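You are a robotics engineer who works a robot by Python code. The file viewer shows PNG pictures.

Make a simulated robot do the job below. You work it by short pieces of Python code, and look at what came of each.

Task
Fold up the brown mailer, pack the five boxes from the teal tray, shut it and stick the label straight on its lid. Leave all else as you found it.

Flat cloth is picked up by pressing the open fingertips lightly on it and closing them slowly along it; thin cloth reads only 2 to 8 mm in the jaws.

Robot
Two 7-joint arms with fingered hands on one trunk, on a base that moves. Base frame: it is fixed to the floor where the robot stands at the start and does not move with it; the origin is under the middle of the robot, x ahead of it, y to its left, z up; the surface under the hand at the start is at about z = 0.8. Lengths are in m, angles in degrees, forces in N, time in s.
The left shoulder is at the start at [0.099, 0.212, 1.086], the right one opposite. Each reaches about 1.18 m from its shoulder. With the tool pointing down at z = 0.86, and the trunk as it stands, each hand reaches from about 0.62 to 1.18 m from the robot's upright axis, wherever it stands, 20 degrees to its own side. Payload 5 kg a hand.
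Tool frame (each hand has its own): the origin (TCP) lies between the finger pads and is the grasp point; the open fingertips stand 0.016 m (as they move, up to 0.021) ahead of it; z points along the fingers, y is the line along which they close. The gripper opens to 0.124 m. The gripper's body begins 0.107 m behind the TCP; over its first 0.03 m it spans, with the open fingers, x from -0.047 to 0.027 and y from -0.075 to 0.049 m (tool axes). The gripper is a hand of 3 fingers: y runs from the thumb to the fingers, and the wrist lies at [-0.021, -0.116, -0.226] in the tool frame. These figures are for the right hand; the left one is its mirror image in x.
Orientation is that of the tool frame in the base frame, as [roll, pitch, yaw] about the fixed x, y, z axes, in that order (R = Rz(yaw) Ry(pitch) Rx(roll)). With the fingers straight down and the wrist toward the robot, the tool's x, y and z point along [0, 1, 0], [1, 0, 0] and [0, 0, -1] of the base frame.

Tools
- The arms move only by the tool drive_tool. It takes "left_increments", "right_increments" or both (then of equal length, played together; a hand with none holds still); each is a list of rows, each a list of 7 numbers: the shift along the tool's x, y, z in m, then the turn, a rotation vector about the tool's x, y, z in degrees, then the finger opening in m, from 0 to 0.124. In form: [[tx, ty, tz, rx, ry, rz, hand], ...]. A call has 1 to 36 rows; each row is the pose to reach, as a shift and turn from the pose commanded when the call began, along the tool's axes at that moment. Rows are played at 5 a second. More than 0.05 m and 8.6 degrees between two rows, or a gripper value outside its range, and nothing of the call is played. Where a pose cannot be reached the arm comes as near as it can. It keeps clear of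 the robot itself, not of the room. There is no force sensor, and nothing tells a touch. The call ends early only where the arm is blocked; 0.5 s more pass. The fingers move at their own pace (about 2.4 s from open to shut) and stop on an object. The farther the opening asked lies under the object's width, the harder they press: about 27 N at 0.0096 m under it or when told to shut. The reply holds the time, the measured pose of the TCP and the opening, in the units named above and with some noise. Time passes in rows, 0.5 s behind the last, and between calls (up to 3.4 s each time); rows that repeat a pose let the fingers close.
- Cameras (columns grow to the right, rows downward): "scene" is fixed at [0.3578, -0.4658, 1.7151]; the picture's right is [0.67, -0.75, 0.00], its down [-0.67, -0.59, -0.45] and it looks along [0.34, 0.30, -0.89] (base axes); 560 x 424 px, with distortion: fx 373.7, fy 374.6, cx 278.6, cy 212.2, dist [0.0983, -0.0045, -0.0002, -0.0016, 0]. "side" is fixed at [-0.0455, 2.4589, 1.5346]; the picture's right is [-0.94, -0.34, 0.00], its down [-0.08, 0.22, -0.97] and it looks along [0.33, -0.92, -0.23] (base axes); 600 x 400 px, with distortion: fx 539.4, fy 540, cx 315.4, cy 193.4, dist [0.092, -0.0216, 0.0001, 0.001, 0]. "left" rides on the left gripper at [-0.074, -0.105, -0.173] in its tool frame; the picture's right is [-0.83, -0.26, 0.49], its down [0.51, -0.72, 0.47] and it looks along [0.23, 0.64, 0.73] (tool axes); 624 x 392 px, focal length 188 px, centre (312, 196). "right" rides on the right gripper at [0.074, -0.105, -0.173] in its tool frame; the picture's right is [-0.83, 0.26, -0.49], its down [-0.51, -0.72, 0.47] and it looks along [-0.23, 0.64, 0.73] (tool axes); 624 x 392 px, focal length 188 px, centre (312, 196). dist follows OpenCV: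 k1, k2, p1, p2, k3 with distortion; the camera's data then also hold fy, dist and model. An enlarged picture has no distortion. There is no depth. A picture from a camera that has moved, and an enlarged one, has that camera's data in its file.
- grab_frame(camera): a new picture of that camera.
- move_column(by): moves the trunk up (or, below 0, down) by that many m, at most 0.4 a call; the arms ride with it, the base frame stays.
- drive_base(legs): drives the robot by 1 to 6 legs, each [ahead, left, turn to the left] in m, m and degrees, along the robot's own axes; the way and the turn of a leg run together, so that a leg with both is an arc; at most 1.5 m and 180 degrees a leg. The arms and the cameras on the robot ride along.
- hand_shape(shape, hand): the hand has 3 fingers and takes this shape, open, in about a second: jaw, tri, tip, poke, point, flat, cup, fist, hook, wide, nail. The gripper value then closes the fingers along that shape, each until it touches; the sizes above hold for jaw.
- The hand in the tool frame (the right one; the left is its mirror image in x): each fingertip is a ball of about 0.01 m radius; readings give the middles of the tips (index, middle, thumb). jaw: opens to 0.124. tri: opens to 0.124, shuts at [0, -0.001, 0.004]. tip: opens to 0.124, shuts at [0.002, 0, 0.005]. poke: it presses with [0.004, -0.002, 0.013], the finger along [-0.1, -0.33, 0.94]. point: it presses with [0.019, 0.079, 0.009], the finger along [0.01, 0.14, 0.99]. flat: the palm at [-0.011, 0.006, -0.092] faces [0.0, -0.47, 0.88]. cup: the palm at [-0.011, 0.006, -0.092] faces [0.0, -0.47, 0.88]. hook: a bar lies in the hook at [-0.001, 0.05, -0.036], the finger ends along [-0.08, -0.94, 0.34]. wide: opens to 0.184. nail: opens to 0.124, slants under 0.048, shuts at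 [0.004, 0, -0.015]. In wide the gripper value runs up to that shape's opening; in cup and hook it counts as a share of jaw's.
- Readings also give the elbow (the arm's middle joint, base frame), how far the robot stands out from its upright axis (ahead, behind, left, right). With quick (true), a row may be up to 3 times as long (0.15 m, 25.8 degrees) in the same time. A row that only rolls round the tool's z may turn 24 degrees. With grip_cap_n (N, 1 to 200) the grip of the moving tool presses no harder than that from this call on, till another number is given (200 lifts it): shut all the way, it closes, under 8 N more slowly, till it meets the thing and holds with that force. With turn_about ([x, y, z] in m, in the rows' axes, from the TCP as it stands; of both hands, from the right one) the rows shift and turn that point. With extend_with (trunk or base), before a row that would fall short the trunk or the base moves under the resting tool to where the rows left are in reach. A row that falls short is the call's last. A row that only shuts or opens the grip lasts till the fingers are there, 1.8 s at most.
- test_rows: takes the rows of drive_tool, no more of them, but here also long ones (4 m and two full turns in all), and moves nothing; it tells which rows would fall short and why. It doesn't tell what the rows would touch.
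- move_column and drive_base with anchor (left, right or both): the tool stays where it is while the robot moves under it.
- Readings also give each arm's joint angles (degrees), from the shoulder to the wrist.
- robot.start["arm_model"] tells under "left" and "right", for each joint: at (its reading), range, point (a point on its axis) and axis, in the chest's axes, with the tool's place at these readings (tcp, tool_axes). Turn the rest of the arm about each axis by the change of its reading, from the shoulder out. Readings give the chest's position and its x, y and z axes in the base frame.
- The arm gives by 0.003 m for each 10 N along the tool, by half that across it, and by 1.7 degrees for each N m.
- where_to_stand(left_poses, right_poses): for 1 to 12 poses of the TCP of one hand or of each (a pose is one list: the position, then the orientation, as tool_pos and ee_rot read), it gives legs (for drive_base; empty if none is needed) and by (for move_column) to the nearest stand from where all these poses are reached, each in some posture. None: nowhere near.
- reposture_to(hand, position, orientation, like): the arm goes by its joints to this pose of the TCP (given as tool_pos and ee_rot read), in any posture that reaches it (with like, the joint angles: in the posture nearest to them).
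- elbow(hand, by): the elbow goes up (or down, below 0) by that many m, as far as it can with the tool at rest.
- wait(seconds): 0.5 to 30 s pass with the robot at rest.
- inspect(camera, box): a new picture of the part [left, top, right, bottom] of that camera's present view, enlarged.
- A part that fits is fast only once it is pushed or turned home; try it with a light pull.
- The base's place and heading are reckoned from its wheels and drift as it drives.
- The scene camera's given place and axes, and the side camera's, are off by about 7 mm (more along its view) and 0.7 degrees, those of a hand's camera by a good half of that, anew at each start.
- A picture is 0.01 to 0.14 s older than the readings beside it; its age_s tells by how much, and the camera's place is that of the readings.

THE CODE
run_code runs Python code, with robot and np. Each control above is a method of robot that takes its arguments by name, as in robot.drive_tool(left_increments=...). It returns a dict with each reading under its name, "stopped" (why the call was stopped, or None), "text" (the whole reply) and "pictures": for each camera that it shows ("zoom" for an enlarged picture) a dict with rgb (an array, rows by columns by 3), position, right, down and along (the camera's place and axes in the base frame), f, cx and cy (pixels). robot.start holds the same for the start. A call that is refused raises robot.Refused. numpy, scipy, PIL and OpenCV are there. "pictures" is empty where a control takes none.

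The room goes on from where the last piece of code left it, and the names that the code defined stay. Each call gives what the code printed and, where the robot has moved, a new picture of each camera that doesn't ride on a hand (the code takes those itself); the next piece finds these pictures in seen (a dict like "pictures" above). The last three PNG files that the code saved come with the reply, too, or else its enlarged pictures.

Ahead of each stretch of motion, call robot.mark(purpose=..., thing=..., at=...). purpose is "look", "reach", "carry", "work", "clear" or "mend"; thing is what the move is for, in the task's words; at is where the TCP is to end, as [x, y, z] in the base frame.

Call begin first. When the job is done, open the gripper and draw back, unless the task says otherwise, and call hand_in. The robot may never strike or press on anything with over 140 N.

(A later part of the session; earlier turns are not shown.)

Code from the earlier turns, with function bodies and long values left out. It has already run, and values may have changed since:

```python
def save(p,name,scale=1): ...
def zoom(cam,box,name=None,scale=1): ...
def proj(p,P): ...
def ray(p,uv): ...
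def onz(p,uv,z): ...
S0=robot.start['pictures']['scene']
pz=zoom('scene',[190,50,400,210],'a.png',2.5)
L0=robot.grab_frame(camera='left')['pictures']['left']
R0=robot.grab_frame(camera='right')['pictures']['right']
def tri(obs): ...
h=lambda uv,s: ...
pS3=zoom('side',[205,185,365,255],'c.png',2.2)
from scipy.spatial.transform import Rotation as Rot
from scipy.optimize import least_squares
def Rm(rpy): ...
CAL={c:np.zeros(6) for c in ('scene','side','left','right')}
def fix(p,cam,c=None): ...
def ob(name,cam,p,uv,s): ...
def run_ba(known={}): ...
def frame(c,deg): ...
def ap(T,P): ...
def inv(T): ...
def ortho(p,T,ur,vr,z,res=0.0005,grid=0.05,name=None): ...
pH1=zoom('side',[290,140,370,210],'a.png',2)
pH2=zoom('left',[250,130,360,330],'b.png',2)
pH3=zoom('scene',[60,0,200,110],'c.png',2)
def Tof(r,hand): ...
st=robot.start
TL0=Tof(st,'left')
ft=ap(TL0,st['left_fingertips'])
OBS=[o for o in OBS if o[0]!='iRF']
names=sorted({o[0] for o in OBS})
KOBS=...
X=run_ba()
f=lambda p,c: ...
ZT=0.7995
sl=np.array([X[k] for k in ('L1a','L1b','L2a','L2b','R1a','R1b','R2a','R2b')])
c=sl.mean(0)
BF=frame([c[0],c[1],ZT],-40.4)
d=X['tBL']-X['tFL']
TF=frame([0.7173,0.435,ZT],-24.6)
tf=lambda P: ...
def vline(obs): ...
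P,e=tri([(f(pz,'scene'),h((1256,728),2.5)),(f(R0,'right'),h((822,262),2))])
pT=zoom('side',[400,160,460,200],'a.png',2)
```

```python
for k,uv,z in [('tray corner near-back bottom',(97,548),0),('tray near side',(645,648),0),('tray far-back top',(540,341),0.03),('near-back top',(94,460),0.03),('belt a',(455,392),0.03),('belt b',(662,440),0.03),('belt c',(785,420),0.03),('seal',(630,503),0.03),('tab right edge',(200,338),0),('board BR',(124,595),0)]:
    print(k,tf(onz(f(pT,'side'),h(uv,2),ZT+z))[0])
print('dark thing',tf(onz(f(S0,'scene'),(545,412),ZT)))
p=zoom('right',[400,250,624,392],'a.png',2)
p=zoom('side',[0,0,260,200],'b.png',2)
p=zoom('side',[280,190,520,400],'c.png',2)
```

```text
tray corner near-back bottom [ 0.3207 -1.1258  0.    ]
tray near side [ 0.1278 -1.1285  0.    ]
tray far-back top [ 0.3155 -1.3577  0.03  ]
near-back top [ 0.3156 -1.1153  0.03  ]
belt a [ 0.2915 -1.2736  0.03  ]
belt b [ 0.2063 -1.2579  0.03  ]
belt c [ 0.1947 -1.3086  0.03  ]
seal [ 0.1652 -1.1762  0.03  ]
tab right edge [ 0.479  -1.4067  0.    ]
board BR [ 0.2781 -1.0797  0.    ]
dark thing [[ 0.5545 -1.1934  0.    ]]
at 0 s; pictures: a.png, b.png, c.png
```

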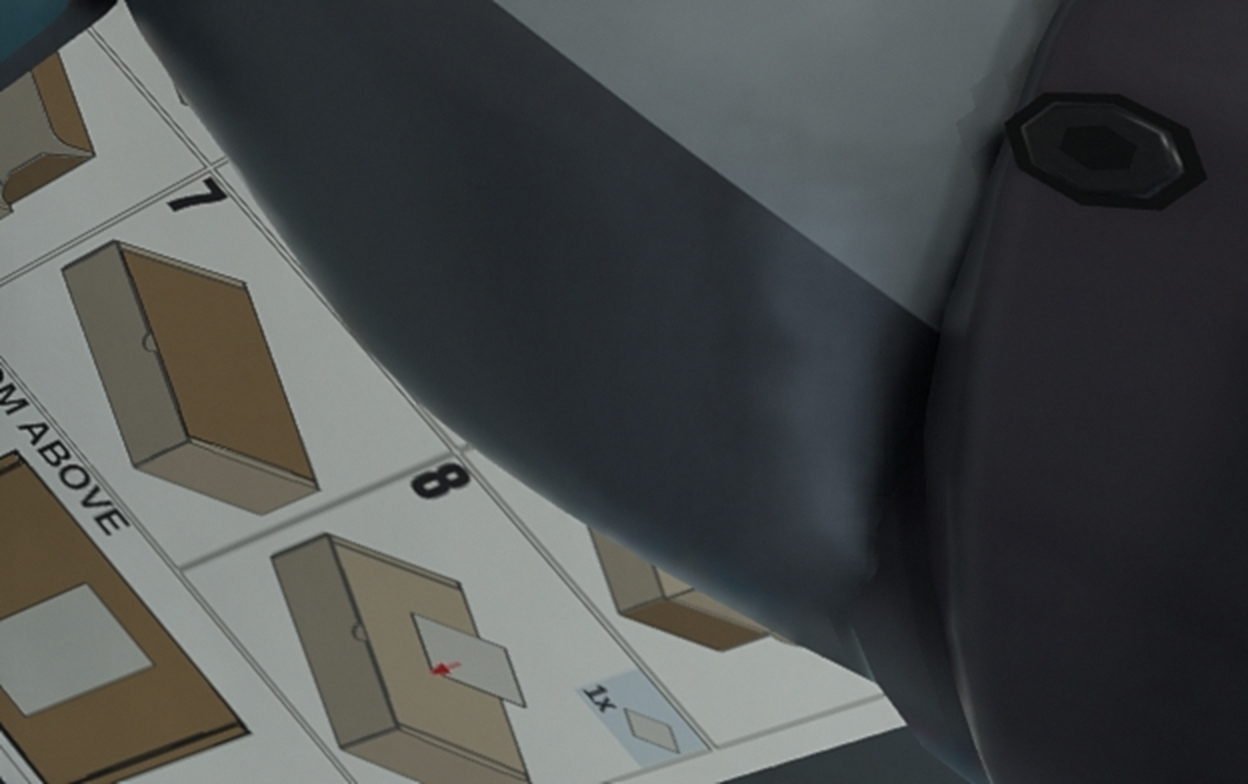

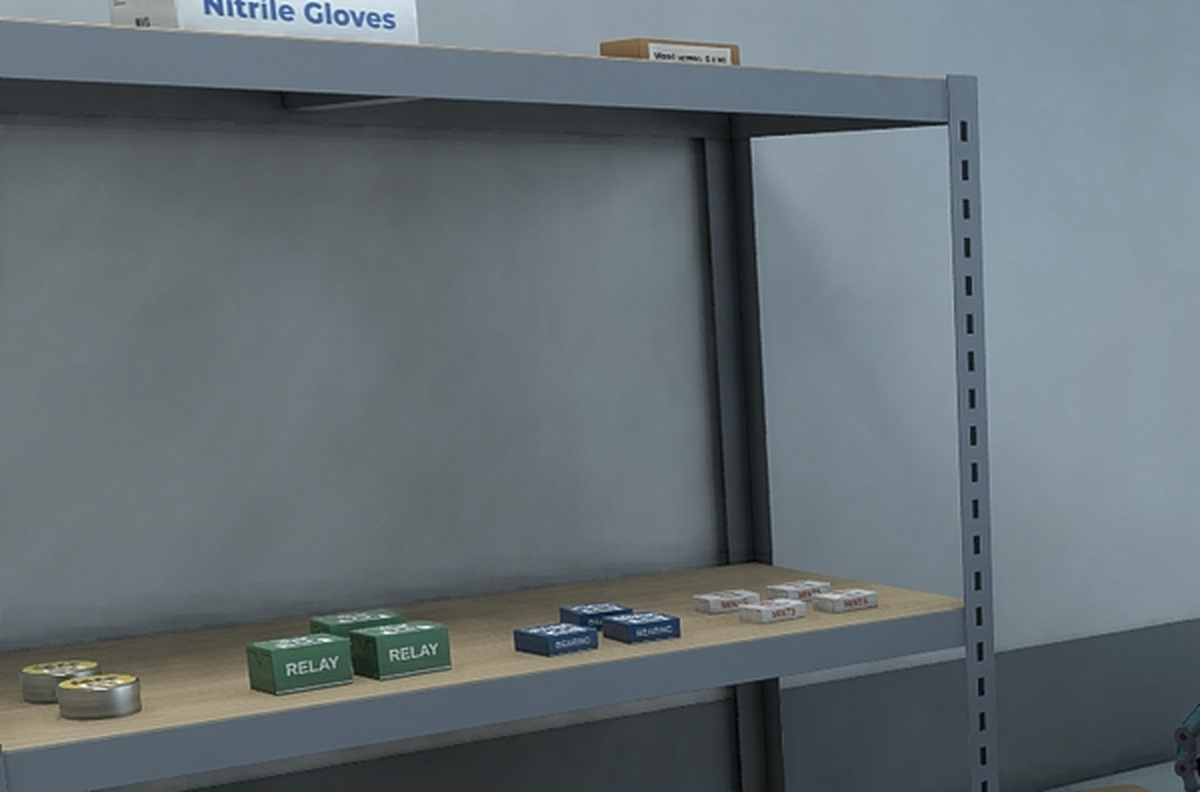

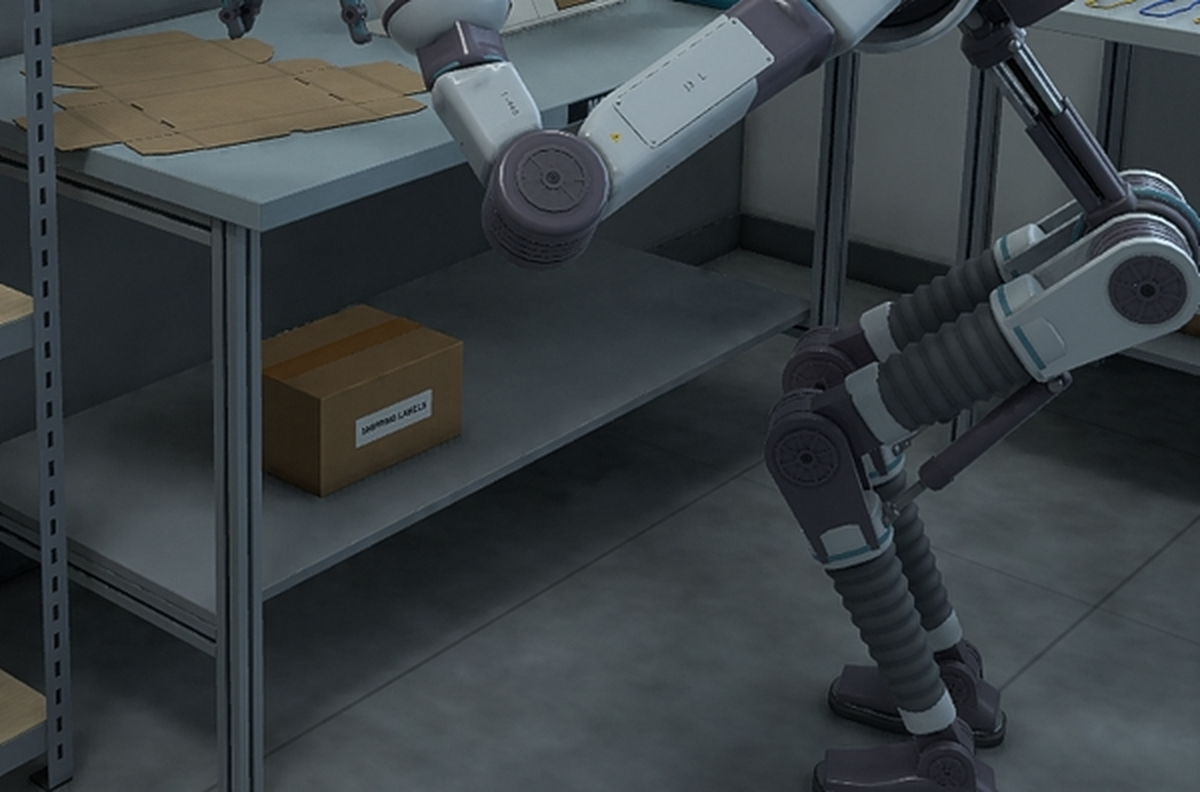

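```python
AM=robot.start['arm_model']
def chestT(r):
    T=np.eye(4);A=np.array(r['chest axes']).T;U,_,Vt=np.linalg.svd(A);T[:3,:3]=U@Vt;T[:3,3]=r['chest position'];return T
def fk(hand,q,pts=False):
    m=AM[hand];T=np.eye(4);P=[];Ax=[]
    for i in range(7):
        a=np.array(m['axis'][i]);a=a/np.linalg.norm(a);p=np.array(m['point'][i])
        P.append(ap(T,p));Ax.append(T[:3,:3]@a)
        R=Rot.from_rotvec(a*np.radians(q[i]-m['at'][i])).as_matrix()
        D=np.eye(4);D[:3,:3]=R;D[:3,3]=p-R@p;T=T@D
    E=np.eye(4);A=np.array(m['tool_axes']).T;U,_,Vt=np.linalg.svd(A);E[:3,:3]=U@Vt;E[:3,3]=m['tcp']
    return (T@E,np.array(P),np.array(Ax)) if pts else T@E
print(chestT(st)@fk('left',st['left_joint angles']),TL0)
def ik(hand,Tc,Tt,q0,wq=0.002,qref=None):
    lo,hi=np.array(AM[hand]['range']).T;Td=inv(Tc)@Tt;q=np.array(q0,float);mid=(lo+hi)/2
    for it in range(80):
        T,P,Ax=fk(hand,q,True)
        e=np.r_[Td[:3,3]-T[:3,3],0.3*Rot.from_matrix(Td[:3,:3]@T[:3,:3].T).as_rotvec()]
        J=np.vstack([np.cross(Ax,T[:3,3]-P).T,0.3*Ax.T])
        Ji=J.T@np.linalg.inv(J@J.T+1e-4*np.eye(6))
        x=(q-mid)/((hi-lo)/2);g=-0.15*x**5
        dq=Ji@e+(np.eye(7)-Ji@J)@g
        dq*=min(1,0.3/max(1e-9,np.abs(dq).max()))
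        q=np.clip(q+np.degrees(dq),lo+1,hi-1)
        if np.linalg.norm(e)<2e-4 and it>15: break
    return q,np.linalg.norm(e),ap(Tc,P)
R0m=np.array([[0,1,0],[1,0,0],[0,0,-1.]]).T
def ori(yaw=0,pitch=0,roll=0):
    # yaw about up; pitch>0: fingers swing toward tool +y side (hand lies back toward the thumb/wrist); roll>0: fingers swing toward tool +x
    return Rot.from_euler('z',yaw,degrees=True).as_matrix()@R0m@Rot.from_euler('x',-pitch,degrees=True).as_matrix()@Rot.from_euler('y',roll,degrees=True).as_matrix()
def pose(p,R):
    T=np.eye(4);T[:3,:3]=R;T[:3,3]=p;return T
print(ori(0,30,0)[:,2],ori(0,0,30)[:,2])
for name,Tc in (('now',chestT(st)),('up',pose([0.05,0,1.30],Rot.from_euler('y',15,degrees=True).as_matrix()))):
  for p,o in [((0.75,0,0.82),(0,0,0)),((0.75,0.13,0.83),(-90,0,0)),((0.75,0.28,0.82),(-90,20,0)),((0.75,0.05,0.85),(-90,-25,0)),((0.6,0,0.82),(0,20,0)),((1.0,0.18,0.82),(-90,20,0)),((0.75,0.15,0.84),(-90,50,0))]:
    q,e,P=ik('left',Tc,pose(p,ori(*o)),st['left_joint angles']);print(name,p,o,q.round(),round(e,4),P[3].round(2))
```

```text
[[-0.0007  1.      0.0002  0.7197]
 [ 1.      0.0007  0.0006  0.3044]
 [ 0.0006  0.0002 -1.      0.9672]
 [ 0.      0.      0.      1.    ]] [[-0.0017  1.      0.0017  0.7193]
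 [ 1.      0.0017  0.0017  0.3046]
 [ 0.0017  0.0017 -1.      0.9655]
 [ 0.      0.      0.      1.    ]]
[ 0.5    0.    -0.866] [ 0.     0.5   -0.866]
now (0.75, 0, 0.82) (0, 0, 0) [  93.   26.  -56.  113.   32. -101.   61.] 0.0001 [0.48 0.39 0.86]
now (0.75, 0.13, 0.83) (-90, 0, 0) [ 92.  37. -42.  95.  90. -89. -44.] 0.0 [0.44 0.48 0.88]
now (0.75, 0.28, 0.82) (-90, 20, 0) [ 78.  44. -22.  85. 107. -92. -64.] 0.0 [0.36 0.53 0.84]
now (0.75, 0.05, 0.85) (-90, -25, 0) [111.  28. -66.  92.  83. -96. -29.] 0.0001 [0.52 0.41 0.98]
now (0.6, 0, 0.82) (0, 20, 0) [  72.   24.  -55.  141.   -4. -109.   57.] 0.0001 [0.38 0.38 0.74]
now (1.0, 0.18, 0.82) (-90, 20, 0) [112.  14. -29.  20.  88. -95. -90.] 0.0179 [0.57 0.28 1.06]
now (0.75, 0.15, 0.84) (-90, 50, 0) [ 68.  27.  -9.  86. 115. -86. -65.] 0.0 [0.36 0.42 0.74]
up (0.75, 0, 0.82) (0, 0, 0) [ 53.  22. -53. 100.  14. -83.  53.] 0.0 [0.37 0.36 0.95]
up (0.75, 0.13, 0.83) (-90, 0, 0) [ 59.  32. -43.  82.  81. -80. -60.] 0.0 [0.38 0.44 1.01]
up (0.75, 0.28, 0.82) (-90, 20, 0) [ 51.  36. -24.  67.  99. -88. -85.] 0.0 [0.33 0.48 0.99]
up (0.75, 0.05, 0.85) (-90, -25, 0) [ 73.  24. -64.  82.  67. -87. -40.] 0.0 [0.46 0.37 1.07]
up (0.6, 0, 0.82) (0, 20, 0) [ 32.  27. -55. 124. -20. -81.  60.] 0.0 [0.22 0.4  0.88]
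up (1.0, 0.18, 0.82) (-90, 20, 0) [  86.    9.  -31.    3.   88.  -87. -108.] 0.0897 [0.51 0.31 1.12]
up (0.75, 0.15, 0.84) (-90, 50, 0) [ 46.  22. -14.  61. 113. -89. -90.] 0.0 [0.33 0.39 0.93]
at 0 s; pictures: none, as the robot has not moved
```

```python
def arcleg(r,target_xy,target_head):
    x,y,hd=r['robot x, y, heading'];th=np.radians(target_head-hd);a=np.radians(hd)
    d=np.array([[np.cos(a),np.sin(a)],[-np.sin(a),np.cos(a)]])@(np.array(target_xy)-[x,y])
    V=np.eye(2) if abs(th)<1e-6 else np.array([[np.sin(th),-(1-np.cos(th))],[1-np.cos(th),np.sin(th)]])/th
    v=np.linalg.solve(V,d);return [float(v[0]),float(v[1]),float(np.degrees(th))]
robot.mark(purpose='reach',thing='brown mailer',at=[0.883,0.080,0.82])
r=robot.move_column(by=0.2);print(r['text'])
leg=arcleg(r,ap(TF,[-0.52,-0.35,0])[:2],-24.6);print(leg)
r=robot.drive_base(legs=[leg]);print(r['text']);RD=r
print(tf([*r['robot x, y, heading'][:2],0.8]))
```

```text
time_s: 3.1
left_tool_pos: [0.7198, 0.3043, 1.1647]
left_ee_rot: [-179.7, 0.0, 90.1]
left_width: 0.1238
left_shape: jaw
left_fingertips: [[-0.0101, 0.0711, 0.004], [0.015, 0.0706, 0.0046], [0.0002, -0.0726, 0.0024]]
left_joint angles: [73.2, 42.1, -19.3, 113.3, 46.3, -106.8, 30.9]
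left_elbow: [0.3594, 0.525, 1.0804]
right_tool_pos: [0.6419, -0.2644, 1.1844]
right_ee_rot: [-179.9, 0.2, 90.0]
right_width: 0.1239
right_shape: jaw
right_fingertips: [[0.0082, 0.0713, 0.0047], [-0.0162, 0.0708, 0.0051], [-0.0004, -0.0721, 0.0019]]
right_joint angles: [89.4, 59.9, -43.8, 125.2, -117.1, 96.8, -128.1]
right_elbow: [0.3123, -0.6128, 1.2036]
trunk travel left (down, up): [-0.475, 0.088]
robot x, y, heading: [0.0013, -0.0017, 0.0]
stands out: [0.816, 0.26, 0.62, 0.707]
chest position: [0.0417, 0.0002, 1.292]
chest axes: [[0.9206, 0.0, -0.3904], [0.0, 1.0, 0.0], [0.3904, 0.0, 0.9206]]
[0.024094570390821496, 0.35070293251375034, -24.6]
time_s: 7.2
left_tool_pos: [0.8812, 0.3177, 1.1657]
left_ee_rot: [180.0, -0.1, 65.4]
left_width: 0.1238
left_shape: jaw
left_fingertips: [[-0.0101, 0.0711, 0.004], [0.015, 0.0706, 0.0046], [0.0002, -0.0726, 0.0024]]
left_joint angles: [73.3, 42.1, -19.3, 113.3, 46.3, -106.9, 30.9]
left_elbow: [0.6423, 0.6657, 1.0801]
right_tool_pos: [0.5722, -0.1689, 1.1861]
right_ee_rot: [-180.0, 0.2, 65.5]
right_width: 0.1239
right_shape: jaw
right_fingertips: [[0.0082, 0.0713, 0.0047], [-0.0162, 0.0708, 0.0051], [-0.0004, -0.0721, 0.0019]]
right_joint angles: [89.6, 59.9, -43.8, 125.2, -117.0, 96.9, -128.1]
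right_elbow: [0.1254, -0.3464, 1.208]
trunk travel left (down, up): [-0.475, 0.089]
robot x, y, heading: [0.0959, 0.3429, -24.6]
stands out: [0.815, 0.26, 0.62, 0.706]
chest position: [0.1364, 0.322, 1.2925]
chest axes: [[0.8374, -0.3829, -0.3901], [0.4156, 0.9095, -0.0004], [0.3549, -0.1618, 0.9208]]
[-0.5267 -0.3424  0.0005]
at 7 s; pictures: scene, side
```

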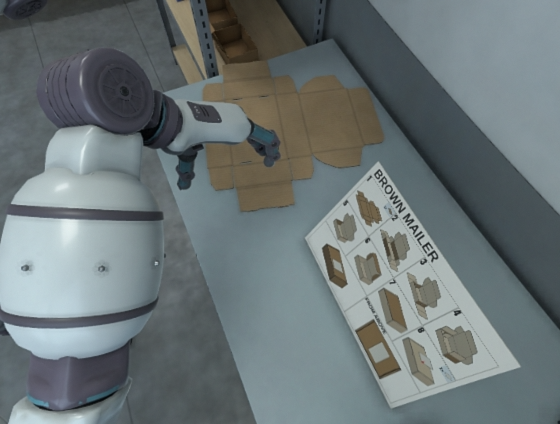

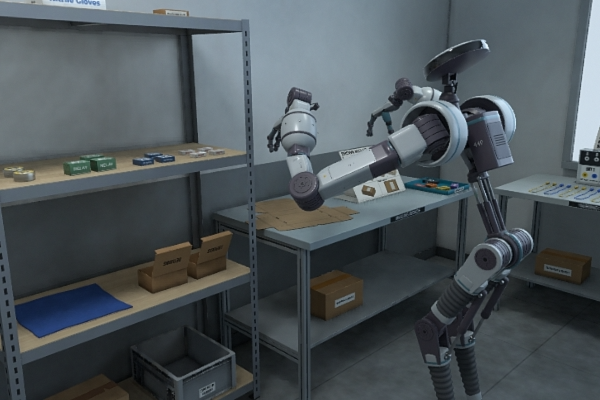

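```python
pL3=zoom('left',[330,60,624,260],'a.png',2.2)
pR3=zoom('right',[0,0,312,200],'b.png',2.2)
pT2=zoom('side',[395,165,485,205],'c.png',2.2)
ids=['L1a','L1b','L2a','L2b','R1a','R1b','R2a','R2b','fwL','fwR','nL','nR','dRb','eBR','eFR','eFL','iLF','tBL']
for p,c in ((pL3,'left'),(pR3,'right')):
    print(c,{k:tuple(((proj(fix(p,c),X[k])[0]+0.5)*2.2-0.5).round().astype(int).tolist()) for k in ids})
```

```text
left {'L1a': (378, 761), 'L1b': (366, 712), 'L2a': (345, 641), 'L2b': (335, 600), 'R1a': (879, 667), 'R1b': (843, 611), 'R2a': (787, 531), 'R2b': (759, 485), 'fwL': (415, 921), 'fwR': (1017, 856), 'nL': (654, 896), 'nR': (707, 890), 'dRb': (697, 213), 'eBR': (857, 342), 'eFR': (1237, 785), 'eFL': (275, 906), 'iLF': (150, 827), 'tBL': (40, 446)}
right {'L1a': (399, 619), 'L1b': (469, 599), 'L2a': (567, 570), 'L2b': (622, 555), 'R1a': (721, 903), 'R1b': (775, 871), 'R2a': (850, 824), 'R2b': (893, 799), 'fwL': (158, 685), 'fwR': (544, 1019), 'nL': (336, 839), 'nR': (370, 870), 'dRb': (1160, 713), 'eBR': (1058, 818), 'eFR': (693, 1091), 'eFL': (88, 567), 'iLF': (147, 437), 'tBL': (736, 285)}
at 7 s; pictures: a.png, b.png, c.png
```

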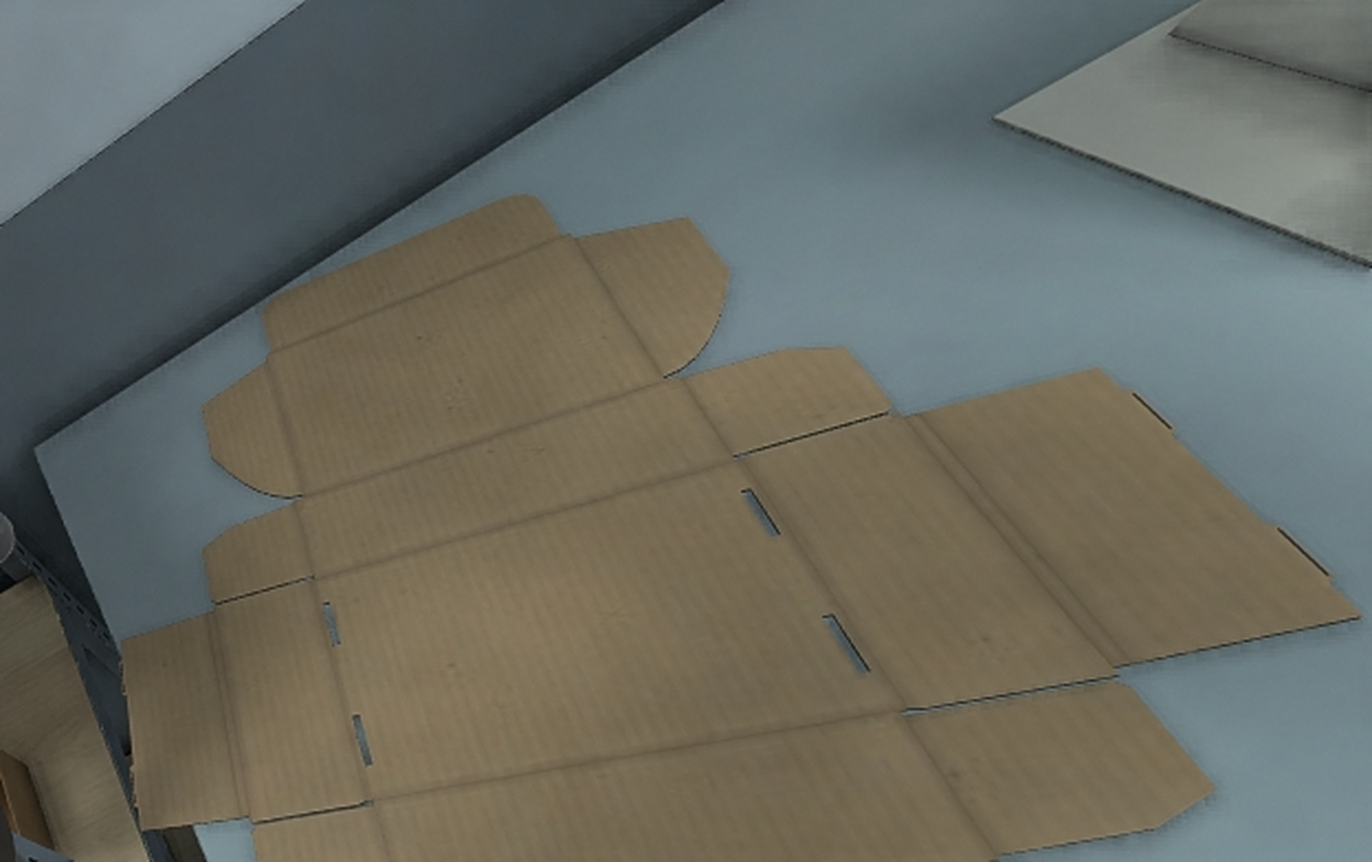

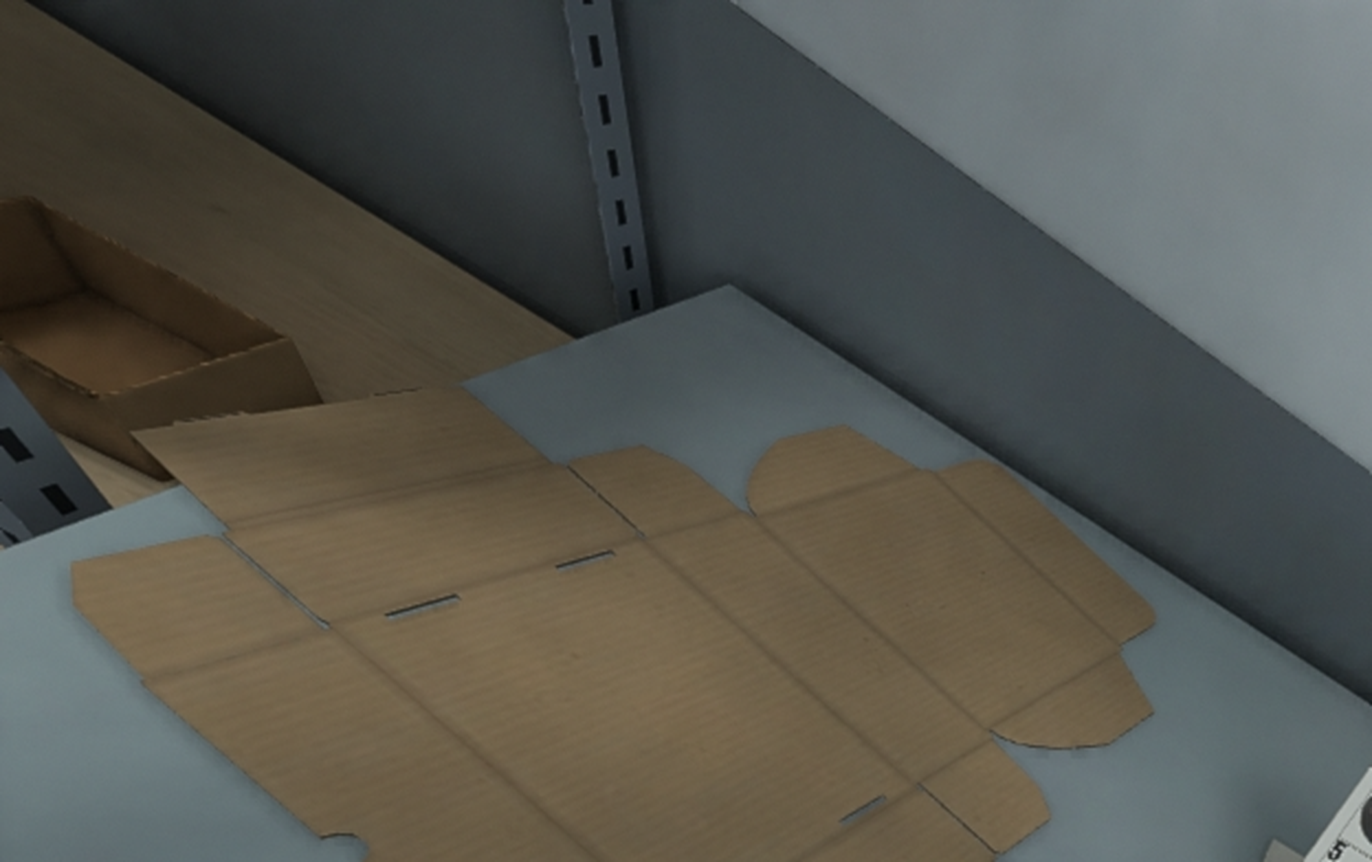

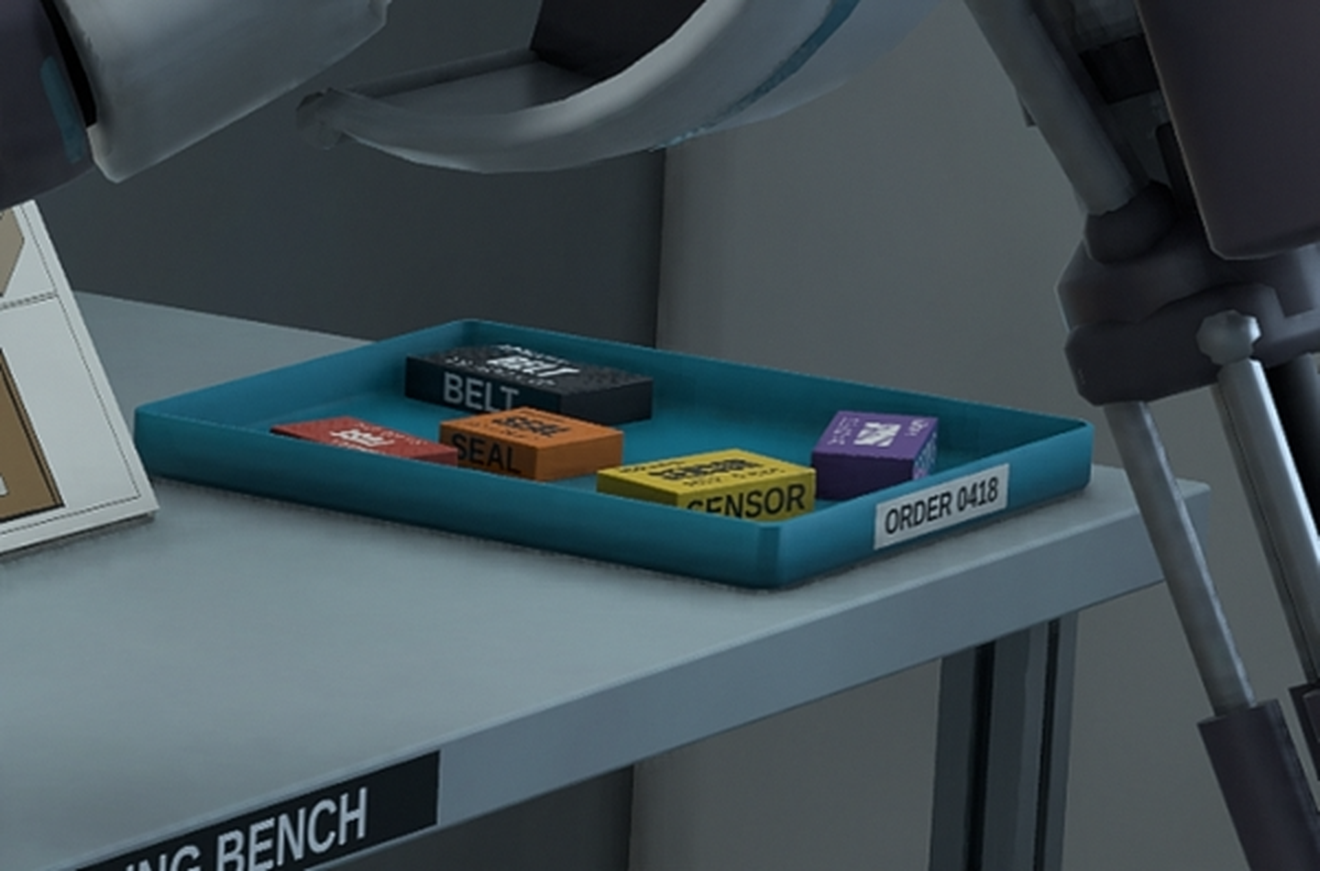

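```python
ODO=np.zeros(3)   # true = odoT(ODO) @ reading
def odoT(o):
    c=np.array([0.0959,0.3429,0]);T=frame([0,0,0],np.degrees(o[2]));T[:3,3]=c+[o[0],o[1],0]-T[:3,:3]@c;return T
def mv(p,T):
    q=dict(p);q['position']=ap(T,p['position'])
    for k in('right','down','along'): q[k]=T[:3,:3]@p[k]
    return q
OBS2=[]
for k,v in {'L1a':(369,765),'L1b':(356,716),'L2a':(337,645),'L2b':(326,603),'R1a':(866,671),'R1b':(828,615),'R2a':(775,535),'R2b':(746,490),'dRb':(688,218),'eBR':(847,348),'tBL':(35,449),'iLF':(141,831),'iRB':(1099,368),'dLb':(202,409),'dRa':(731,271)}.items(): OBS2.append((k,'left',pL3,h(v,2.2)))
for k,v in {'L1a':(387,616),'L1b':(458,596),'L2a':(557,568),'L2b':(613,552),'R2a':(840,821),'R2b':(884,796),'fwL':(142,682),'nL':(320,835),'dRb':(1153,712),'eBR':(1050,817),'eFL':(72,563),'iLF':(132,432),'tBL':(729,284),'dLb':(846,425)}.items(): OBS2.append((k,'right',pR3,h(v,2.2)))
def run_ba2():
    global ODO
    cams=list(CAL)
    def res(x):
        C={c:x[6*i:6*i+6] for i,c in enumerate(cams)};zt=x[24];O=odoT(x[25:28])
        Xs={n:x[28+3*i:31+3*i] for i,n in enumerate(names)}
        r=[]
        for n,c,p,uv in OBS: r+=list((proj(fix(p,c,C[c]),Xs[n])[0]-uv)/0.6)
        for n,c,p,uv in OBS2: r+=list((proj(mv(fix(p,c,C[c]),O),Xs[n])[0]-uv)/0.7)
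        for P,c,p,uv,sig in KOBS: r+=list((proj(fix(p,c,C[c]),P)[0]-uv)/sig)
        for c in cams:
            k=1 if c in('scene','side') else 0.55
            r+=list(C[c][:3]/(np.array([0.004,0.004,0.007])*k))+list(C[c][3:]/(np.radians(0.45)*k))
        for n in names:
            if n[0] in 'LR': r.append((Xs[n][2]-zt-0.003)/0.0003)
            if n[0]=='t': r.append((Xs[n][2]-zt)/0.001)
        r.append((zt-0.8)/0.01)
        return np.array(r)
    x0=np.concatenate([CAL[c] for c in cams]+[[ZT],ODO]+[X[n] for n in names])
    s=least_squares(res,x0,loss='soft_l1',x_scale=0.01)
    cov=np.linalg.inv(s.jac.T@s.jac)
    for i,c in enumerate(cams): CAL[c]=s.x[6*i:6*i+6];print(c,CAL[c][:3],np.degrees(CAL[c][3:]))
    ODO=s.x[25:28];print('table',s.x[24],np.sqrt(cov[24,24]),'odo',ODO[:2],np.degrees(ODO[2]),s.cost,len(s.fun))
    return {n:s.x[28+3*i:31+3*i] for i,n in enumerate(names)}
X=run_ba2()
sl=np.array([X[k] for k in ('L1a','L1b','L2a','L2b','R1a','R1b','R2a','R2b')]);c=sl.mean(0);print(c,X['tBL'],X['tFL'])
for k,uv in {'plate corner':(993,119),'plate2':(1371,266),'plate3':(1190,5)}.items(): print(k,tf(onz(mv(fix(pL3,'left'),odoT(ODO)),h(uv,2.2),ZT+0.003)))
```

```text
scene [0.0058 0.0034 0.0037] [0.3332 0.2187 0.593 ]
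side [-0.002  -0.0018  0.0044] [-0.1426 -0.277   0.1139]
left [-0.0007  0.004   0.0002] [-0.8615  0.1666 -0.1891]
right [-0.0019 -0.0001  0.008 ] [ 0.2846 -0.214   0.4675]
table 0.7998515921949999 0.000976994178569794 odo [-0.0027 -0.006 ] 0.012790131886106169 43.57306424013593 267
[0.8822 0.0812 0.8029] [1.3512 0.1454 0.7995] [0.717  0.4349 0.7986]
plate corner [[ 0.4661 -0.6469  0.003 ]]
plate2 [[ 0.2808 -0.6432  0.003 ]]
plate3 [[ 0.4671 -0.7529  0.003 ]]
at 7 s; pictures: none, as the robot has not moved
```

```python
from scipy.spatial.transform import Slerp
ZT=0.7998
TF=frame([0.7170,0.4352,ZT],-24.6)
def W(): return inv(TF)@odoT(ODO)      # reading frame -> table frame
def cam(p,c): return mv(fix(p,c), inv(TF) if c in('scene','side') else W())
def Z(c,box,name=None,scale=2):
    return cam(zoom(c,box,name,scale),c)
def G(c,name=None,scale=2):
    p=robot.grab_frame(camera=c)['pictures'][c]
    if name: save(p,name,scale)
    return cam(p,c)
BX=inv(TF)@frame([0.8822,0.0812,ZT],-40.4)
print(BX)
LAST=RD
CMD={hd:Tof(RD,hd) for hd in('left','right')}; OPEN={'left':0.124,'right':0.124}
def cur(hd): return W()@CMD[hd]
def meas(hd,r=None): return W()@Tof(r or LAST,hd)
def tips(hd,r=None): r=r or LAST; return ap(meas(hd,r),r[hd+'_fingertips'])
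def interp(A,B,t):
    T=np.eye(4);T[:3,3]=A[:3,3]*(1-t)+B[:3,3]*t
    T[:3,:3]=A[:3,:3]@Rot.from_rotvec(t*Rot.from_matrix(A[:3,:3].T@B[:3,:3]).as_rotvec()).as_matrix();return T
def dist(A,B): return np.linalg.norm(A[:3,3]-B[:3,3]),np.degrees(Rot.from_matrix(A[:3,:3].T@B[:3,:3]).magnitude())
def plan(hd,wps,start=None,o0=None):
    """wps: list of (T, opening, metres per row[, degrees per row]); returns list of (T,opening), one per row"""
    A=cur(hd) if start is None else start; oa=OPEN[hd] if o0 is None else o0
    Ts=[A];os_=[oa];ts=[0.]
    for w in wps:
        B,ob_,v=w[:3];wv=w[3] if len(w)>3 else 7.0
        if ob_ is None: ob_=os_[-1]
        d,a=dist(Ts[-1],B);n=max(d/v,a/wv,abs(ob_-os_[-1])/0.012,1e-3)
        Ts.append(B);os_.append(ob_);ts.append(ts[-1]+n)
    tot=ts[-1];N=int(np.ceil(tot+1))
    # gentle start and end: half-speed first and last rows
    wts=np.ones(N)
    if N>=3: wts[0]=wts[-1]=0.5
    tt=np.cumsum(wts)/wts.sum()*tot;out=[]
    for t in tt:
        i=min(max(np.searchsorted(ts,t-1e-9)-1,0),len(Ts)-2);s=min(1,(t-ts[i])/(ts[i+1]-ts[i]))
        out.append((interp(Ts[i],Ts[i+1],s),os_[i]*(1-s)+os_[i+1]*s))
    return out
def rows(hd,seq,C=None):
    C=cur(hd) if C is None else C;Ci=inv(C);R=[]
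    for T,o in seq:
        D=Ci@T;R.append([*map(float,D[:3,3]),*map(float,np.degrees(Rot.from_matrix(D[:3,:3]).as_rotvec())),float(o)])
    return R
def angs(T):
    Rr=T[:3,:3]; return 'z%s y%s'%(Rr[:,2].round(2),Rr[:,1].round(2))
def report(r=None):
    r=r or LAST
    for hd in('left','right'):
        M=meas(hd,r);C=cur(hd)
        print(hd,'pos',M[:3,3],'err mm',((M[:3,3]-C[:3,3])*1000).round(1),'rot err',np.degrees(Rot.from_matrix(M[:3,:3]@C[:3,:3].T).as_rotvec()).round(1),'w',r[hd+'_width'],r[hd+'_shape'],'q',np.round(r[hd+'_joint angles']).astype(int).tolist(),'elb',ap(W(),r[hd+'_elbow']).round(2))
        print('   tips',tips(hd,r).round(4).tolist())
    print('t',r['time_s'],'stopped',r['stopped'])
def go(left=None,right=None,quiet=False,**kw):
    global LAST
    S={k:list(v) for k,v in(('left',left),('right',right)) if v}
    n=max(len(v) for v in S.values())
    for v in S.values(): v+= [v[-1]]*(n-len(v))
    i=0
    while i<n:
        j=min(n,i+36)
        a={hd+'_increments':rows(hd,v[i:j]) for hd,v in S.items()}
        r=robot.drive_tool(**a,**kw);LAST=r
        for hd,v in S.items(): CMD[hd]=inv(W())@v[j-1][0];OPEN[hd]=v[j-1][1]
        extra=[l for l in r['text'].split('\n') if not any(l.startswith(k) for k in('time_s','left_','right_','trunk travel','robot x','stands out','chest '))]
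        if extra: print(extra)
        if r['stopped']:
            print('STOPPED',r['stopped'])
            for hd in S: CMD[hd]=Tof(r,hd)
            break
        i=j
    if not quiet: report()
    return LAST
def test(left=None,right=None):
    a={}
    for hd,v in(('left',left),('right',right)):
        if v:
            idx=np.unique(np.linspace(0,len(v)-1,min(len(v),36)).round().astype(int));a[hd+'_increments']=rows(hd,[v[i] for i in idx])
    for k,v in a.items(): print(k,len(v),robot.test_rows(**{k:v})['text'])
def mark(purpose,thing,T): robot.mark(purpose=purpose,thing=thing,at=[float(x) for x in (inv(W())@T)[:3,3].round(3)])
def shape(s,hd):
    global LAST
    LAST=robot.hand_shape(shape=s,hand=hd);OPEN[hd]=0.184 if s=='wide' else 0.124;print(LAST[hd+'_fingertips'],LAST[hd+'_width'])
def at(F,p,o,tip=(0,0,0)):
    R=ori(*o) if len(np.shape(o))==1 else o
    return F@pose(np.array(p,float)-R@np.array(tip,float),R)
BX1=frame([0.17,-0.33,0],0)
hold=lambda F,z:at(F,(0.025,-0.03,z),(90,-1.2,0))
s1=plan('right',[(hold(BX,0.09),0.124,0.04),(hold(BX,0.03),0.124,0.025)])
s2=plan('right',[(hold(BX,0.017),0.124,0.005),(hold(BX1,0.017),0.124,0.02)],start=s1[-1][0])
test(right=s1+s2)
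print(robot.grab_frame(camera='left').keys())
```

```text
[[ 0.9622  0.2723  0.      0.2976]
 [-0.2723  0.9622  0.     -0.2531]
 [ 0.      0.      1.      0.    ]
 [ 0.      0.      0.      1.    ]]
right_increments 27 right hand would fall short: row 10, 11, 12, 13, 14, 15, 16, 17, 18, 19, 20, 21, 22, 23, 24, 25, 26, 27 (row 10: joint 7 at its end (1 is at the shoulder); short by 0.028 m and 4.0 degrees; another posture of the arm reaches the last pose; with extend_with the robot looks for a place from which the rows are in reach)
right fingertips at the last pose, as now bent (base frame): [[0.768, 0.101, 0.812], [0.791, 0.092, 0.811], [0.716, -0.032, 0.817]]
dict_keys(['stopped', 'text', 'taken', 'pictures'])
at 7 s; pictures: scene, side
```

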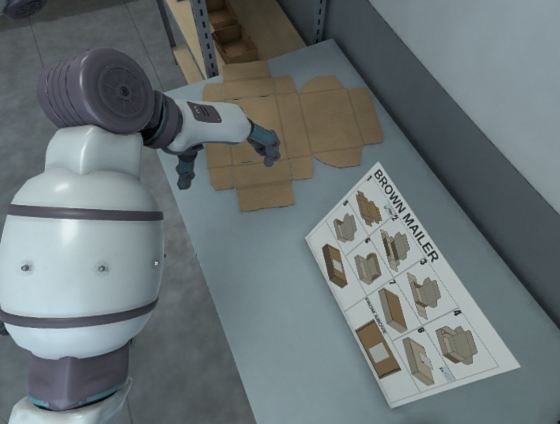

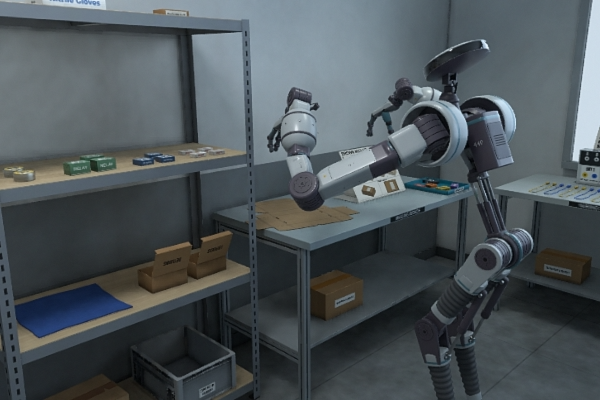

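```python
def chest(): return W()@chestT(LAST)
def ikT(hd,T,q0=None): return ik(hd,chest(),T,LAST[hd+'_joint angles'] if q0 is None else q0)
Tg=hold(BX,0.12)
q1,e,P=ikT('right',Tg,[60,35,-45,80,80,-80,-60]);print(q1.round(),e,P[3])
q0=np.array(LAST['right_joint angles'])
for t in np.linspace(0,1,11):
    T,P,_=fk('right',q0*(1-t)+q1*t,True);T=chest()@T;P=ap(chest(),P)
    print(round(t,1),T[:3,3].round(2),'wrist',P[5].round(2),'elb',P[3].round(2),'z',T[:3,2].round(2))
print(cur('left')[:3,3],cur('right')[:3,3])
for nm,T in [('slide end',hold(BX1,0.017)),('tray',pose([0.17,-1.24,0.03],ori(0,0,0)))]:
    q,e,P=ikT('right',T,q1);print(nm,q.round(),round(e,4),P[3].round(2))
```

```text
[ 82.  15. -52.  70.  71. -74. -35.] 8.710297888768834e-06 [-0.0469 -0.6593  0.2648]
0.0 [ 0.12 -0.62  0.39] wrist [ 0.   -0.64  0.61] elb [-0.21 -0.96  0.41] z [-0. -0. -1.]
0.1 [ 0.12 -0.49  0.4 ] wrist [ 0.05 -0.63  0.6 ] elb [-0.18 -0.94  0.39] z [-0.19  0.46 -0.87]
0.2 [ 0.11 -0.39  0.46] wrist [ 0.09 -0.62  0.58] elb [-0.16 -0.92  0.37] z [-0.37  0.81 -0.46]
0.3 [ 0.14 -0.35  0.56] wrist [ 0.13 -0.6   0.56] elb [-0.14 -0.89  0.36] z [-0.4   0.91  0.12]
0.4 [ 0.21 -0.35  0.64] wrist [ 0.16 -0.58  0.54] elb [-0.12 -0.86  0.34] z [-0.19  0.74  0.64]
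0.5 [ 0.32 -0.39  0.65] wrist [ 0.2  -0.56  0.51] elb [-0.1  -0.83  0.33] z [0.23 0.41 0.88]
0.6 [ 0.43 -0.42  0.59] wrist [ 0.23 -0.53  0.48] elb [-0.08 -0.8   0.31] z [0.68 0.06 0.73]
0.7 [ 0.5  -0.43  0.47] wrist [ 0.25 -0.5   0.45] elb [-0.07 -0.77  0.3 ] z [ 0.96 -0.16  0.24]
0.8 [ 0.5  -0.4   0.31] wrist [ 0.28 -0.47  0.42] elb [-0.06 -0.73  0.29] z [ 0.91 -0.21 -0.36]
0.9 [ 0.43 -0.35  0.19] wrist [ 0.29 -0.44  0.38] elb [-0.05 -0.7   0.28] z [ 0.54 -0.12 -0.83]
1.0 [ 0.31 -0.29  0.12] wrist [ 0.3  -0.4   0.35] elb [-0.05 -0.66  0.27] z [-0.01 -0.02 -1.  ]
[ 0.1982 -0.0449  0.3659] [ 0.1199 -0.616   0.3863]
slide end [ 72.  28. -56.  85.  79. -72. -48.] 0.0 [-0.12 -0.76  0.21]
tray [ 64.  61. -24.  35.  87. -56. -46.] 0.0 [-0.28 -0.97  0.32]
at 7 s; pictures: none, as the robot has not moved
```

```python
def repost(hd,T,like=None):
    global LAST
    Tb=inv(W())@T
    kw={} if like is None else {'like':[float(x) for x in like]}
    LAST=robot.reposture_to(hand=hd,position=[float(x) for x in Tb[:3,3]],orientation=[float(x) for x in Rot.from_matrix(Tb[:3,:3]).as_euler('xyz',degrees=True)],**kw)
    CMD[hd]=Tb;print(LAST['text'][:300]);report()
mark('reach','brown mailer',hold(BX,0.018))
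try: repost('right',Tg,q1)
except robot.Refused as e: print('refused',e)
```

```text
time_s: 13.4
left_tool_pos: [0.8809, 0.3173, 1.1661]
left_ee_rot: [180.0, -0.1, 65.4]
left_width: 0.1238
left_shape: jaw
left_fingertips: [[-0.0101, 0.0711, 0.004], [0.015, 0.0706, 0.0046], [0.0002, -0.0726, 0.0024]]
left_joint angles: [73.5, 42.1, -19.3, 113.3, 46.4, -107.0, 30.9]
left_elbow: [0.64
left pos [ 0.1981 -0.0454  0.3663] err mm [-0.1 -0.5  0.4] rot err [0. 0. 0.] w 0.1238 jaw q [74, 42, -19, 113, 46, -107, 31] elb [-0.16  0.17  0.28]
   tips [[0.2692, -0.0555, 0.3623], [0.2687, -0.0304, 0.3617], [0.1255, -0.0452, 0.3639]]
right pos [ 0.3129 -0.2891  0.1197] err mm [-0.6 -0.3 -0.3] rot err [-0.2  0.1 -0.1] w 0.124 jaw q [82, 15, -51, 70, 71, -74, -34] elb [-0.05 -0.66  0.27]
   tips [[0.3245, -0.2184, 0.1133], [0.3478, -0.2256, 0.1129], [0.2935, -0.3586, 0.1196]]
t 13.4 stopped None
at 13 s; pictures: scene, side
```

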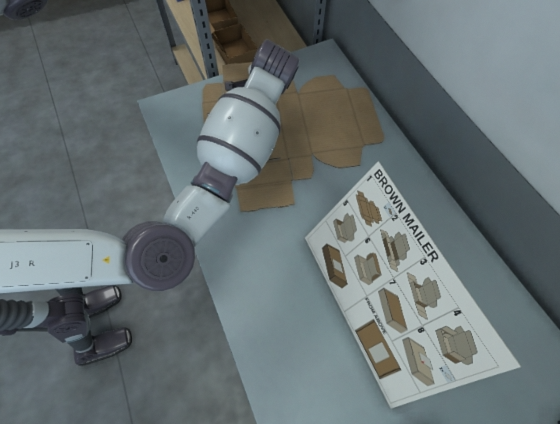

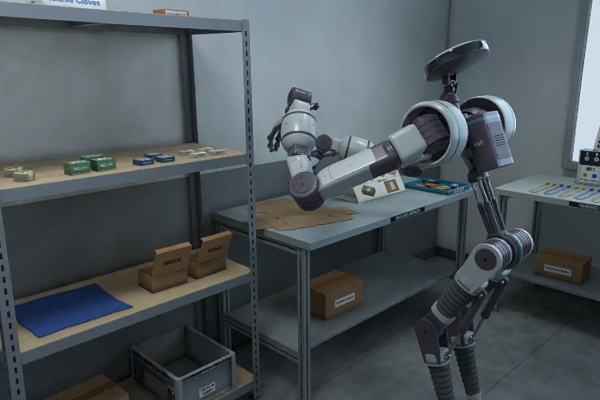

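```python
hold=lambda F,z:at(F,(0.025,-0.03,z),(90,1.4,0))
go(right=plan('right',[(hold(BX,0.03),0.124,0.03),(hold(BX,0.014),0.124,0.006)]))
print(LAST['right_fingertips'])
p=G('right','a.png');p=Z('left',[330,60,624,300],'b.png')
```

```text
["right joints allow a turn about the tool's z of: [190.0, -50.0]"]
left pos [ 0.1956 -0.0481  0.3673] err mm [-2.6 -3.2  1.4] rot err [0. 0. 0.] w 0.1238 jaw q [73, 42, -19, 113, 46, -107, 31] elb [-0.16  0.17  0.28]
   tips [[0.2667, -0.0582, 0.3633], [0.2662, -0.0331, 0.3627], [0.123, -0.0479, 0.3649]]
right pos [ 0.3131 -0.2876  0.017 ] err mm [-0.4  1.2  3. ] rot err [ 0.1 -0.   0. ] w 0.124 jaw q [76, 14, -51, 65, 70, -66, -43] elb [-0.07 -0.65  0.22]
   tips [[0.3246, -0.2167, 0.0142], [0.348, -0.2238, 0.0138], [0.2935, -0.3576, 0.0131]]
t 15.0 stopped None
[[0.0082, 0.0713, 0.0047], [-0.0162, 0.0708, 0.0051], [-0.0002, -0.0728, 0.002]]
at 15 s; pictures: scene, side, a.png, b.png
```

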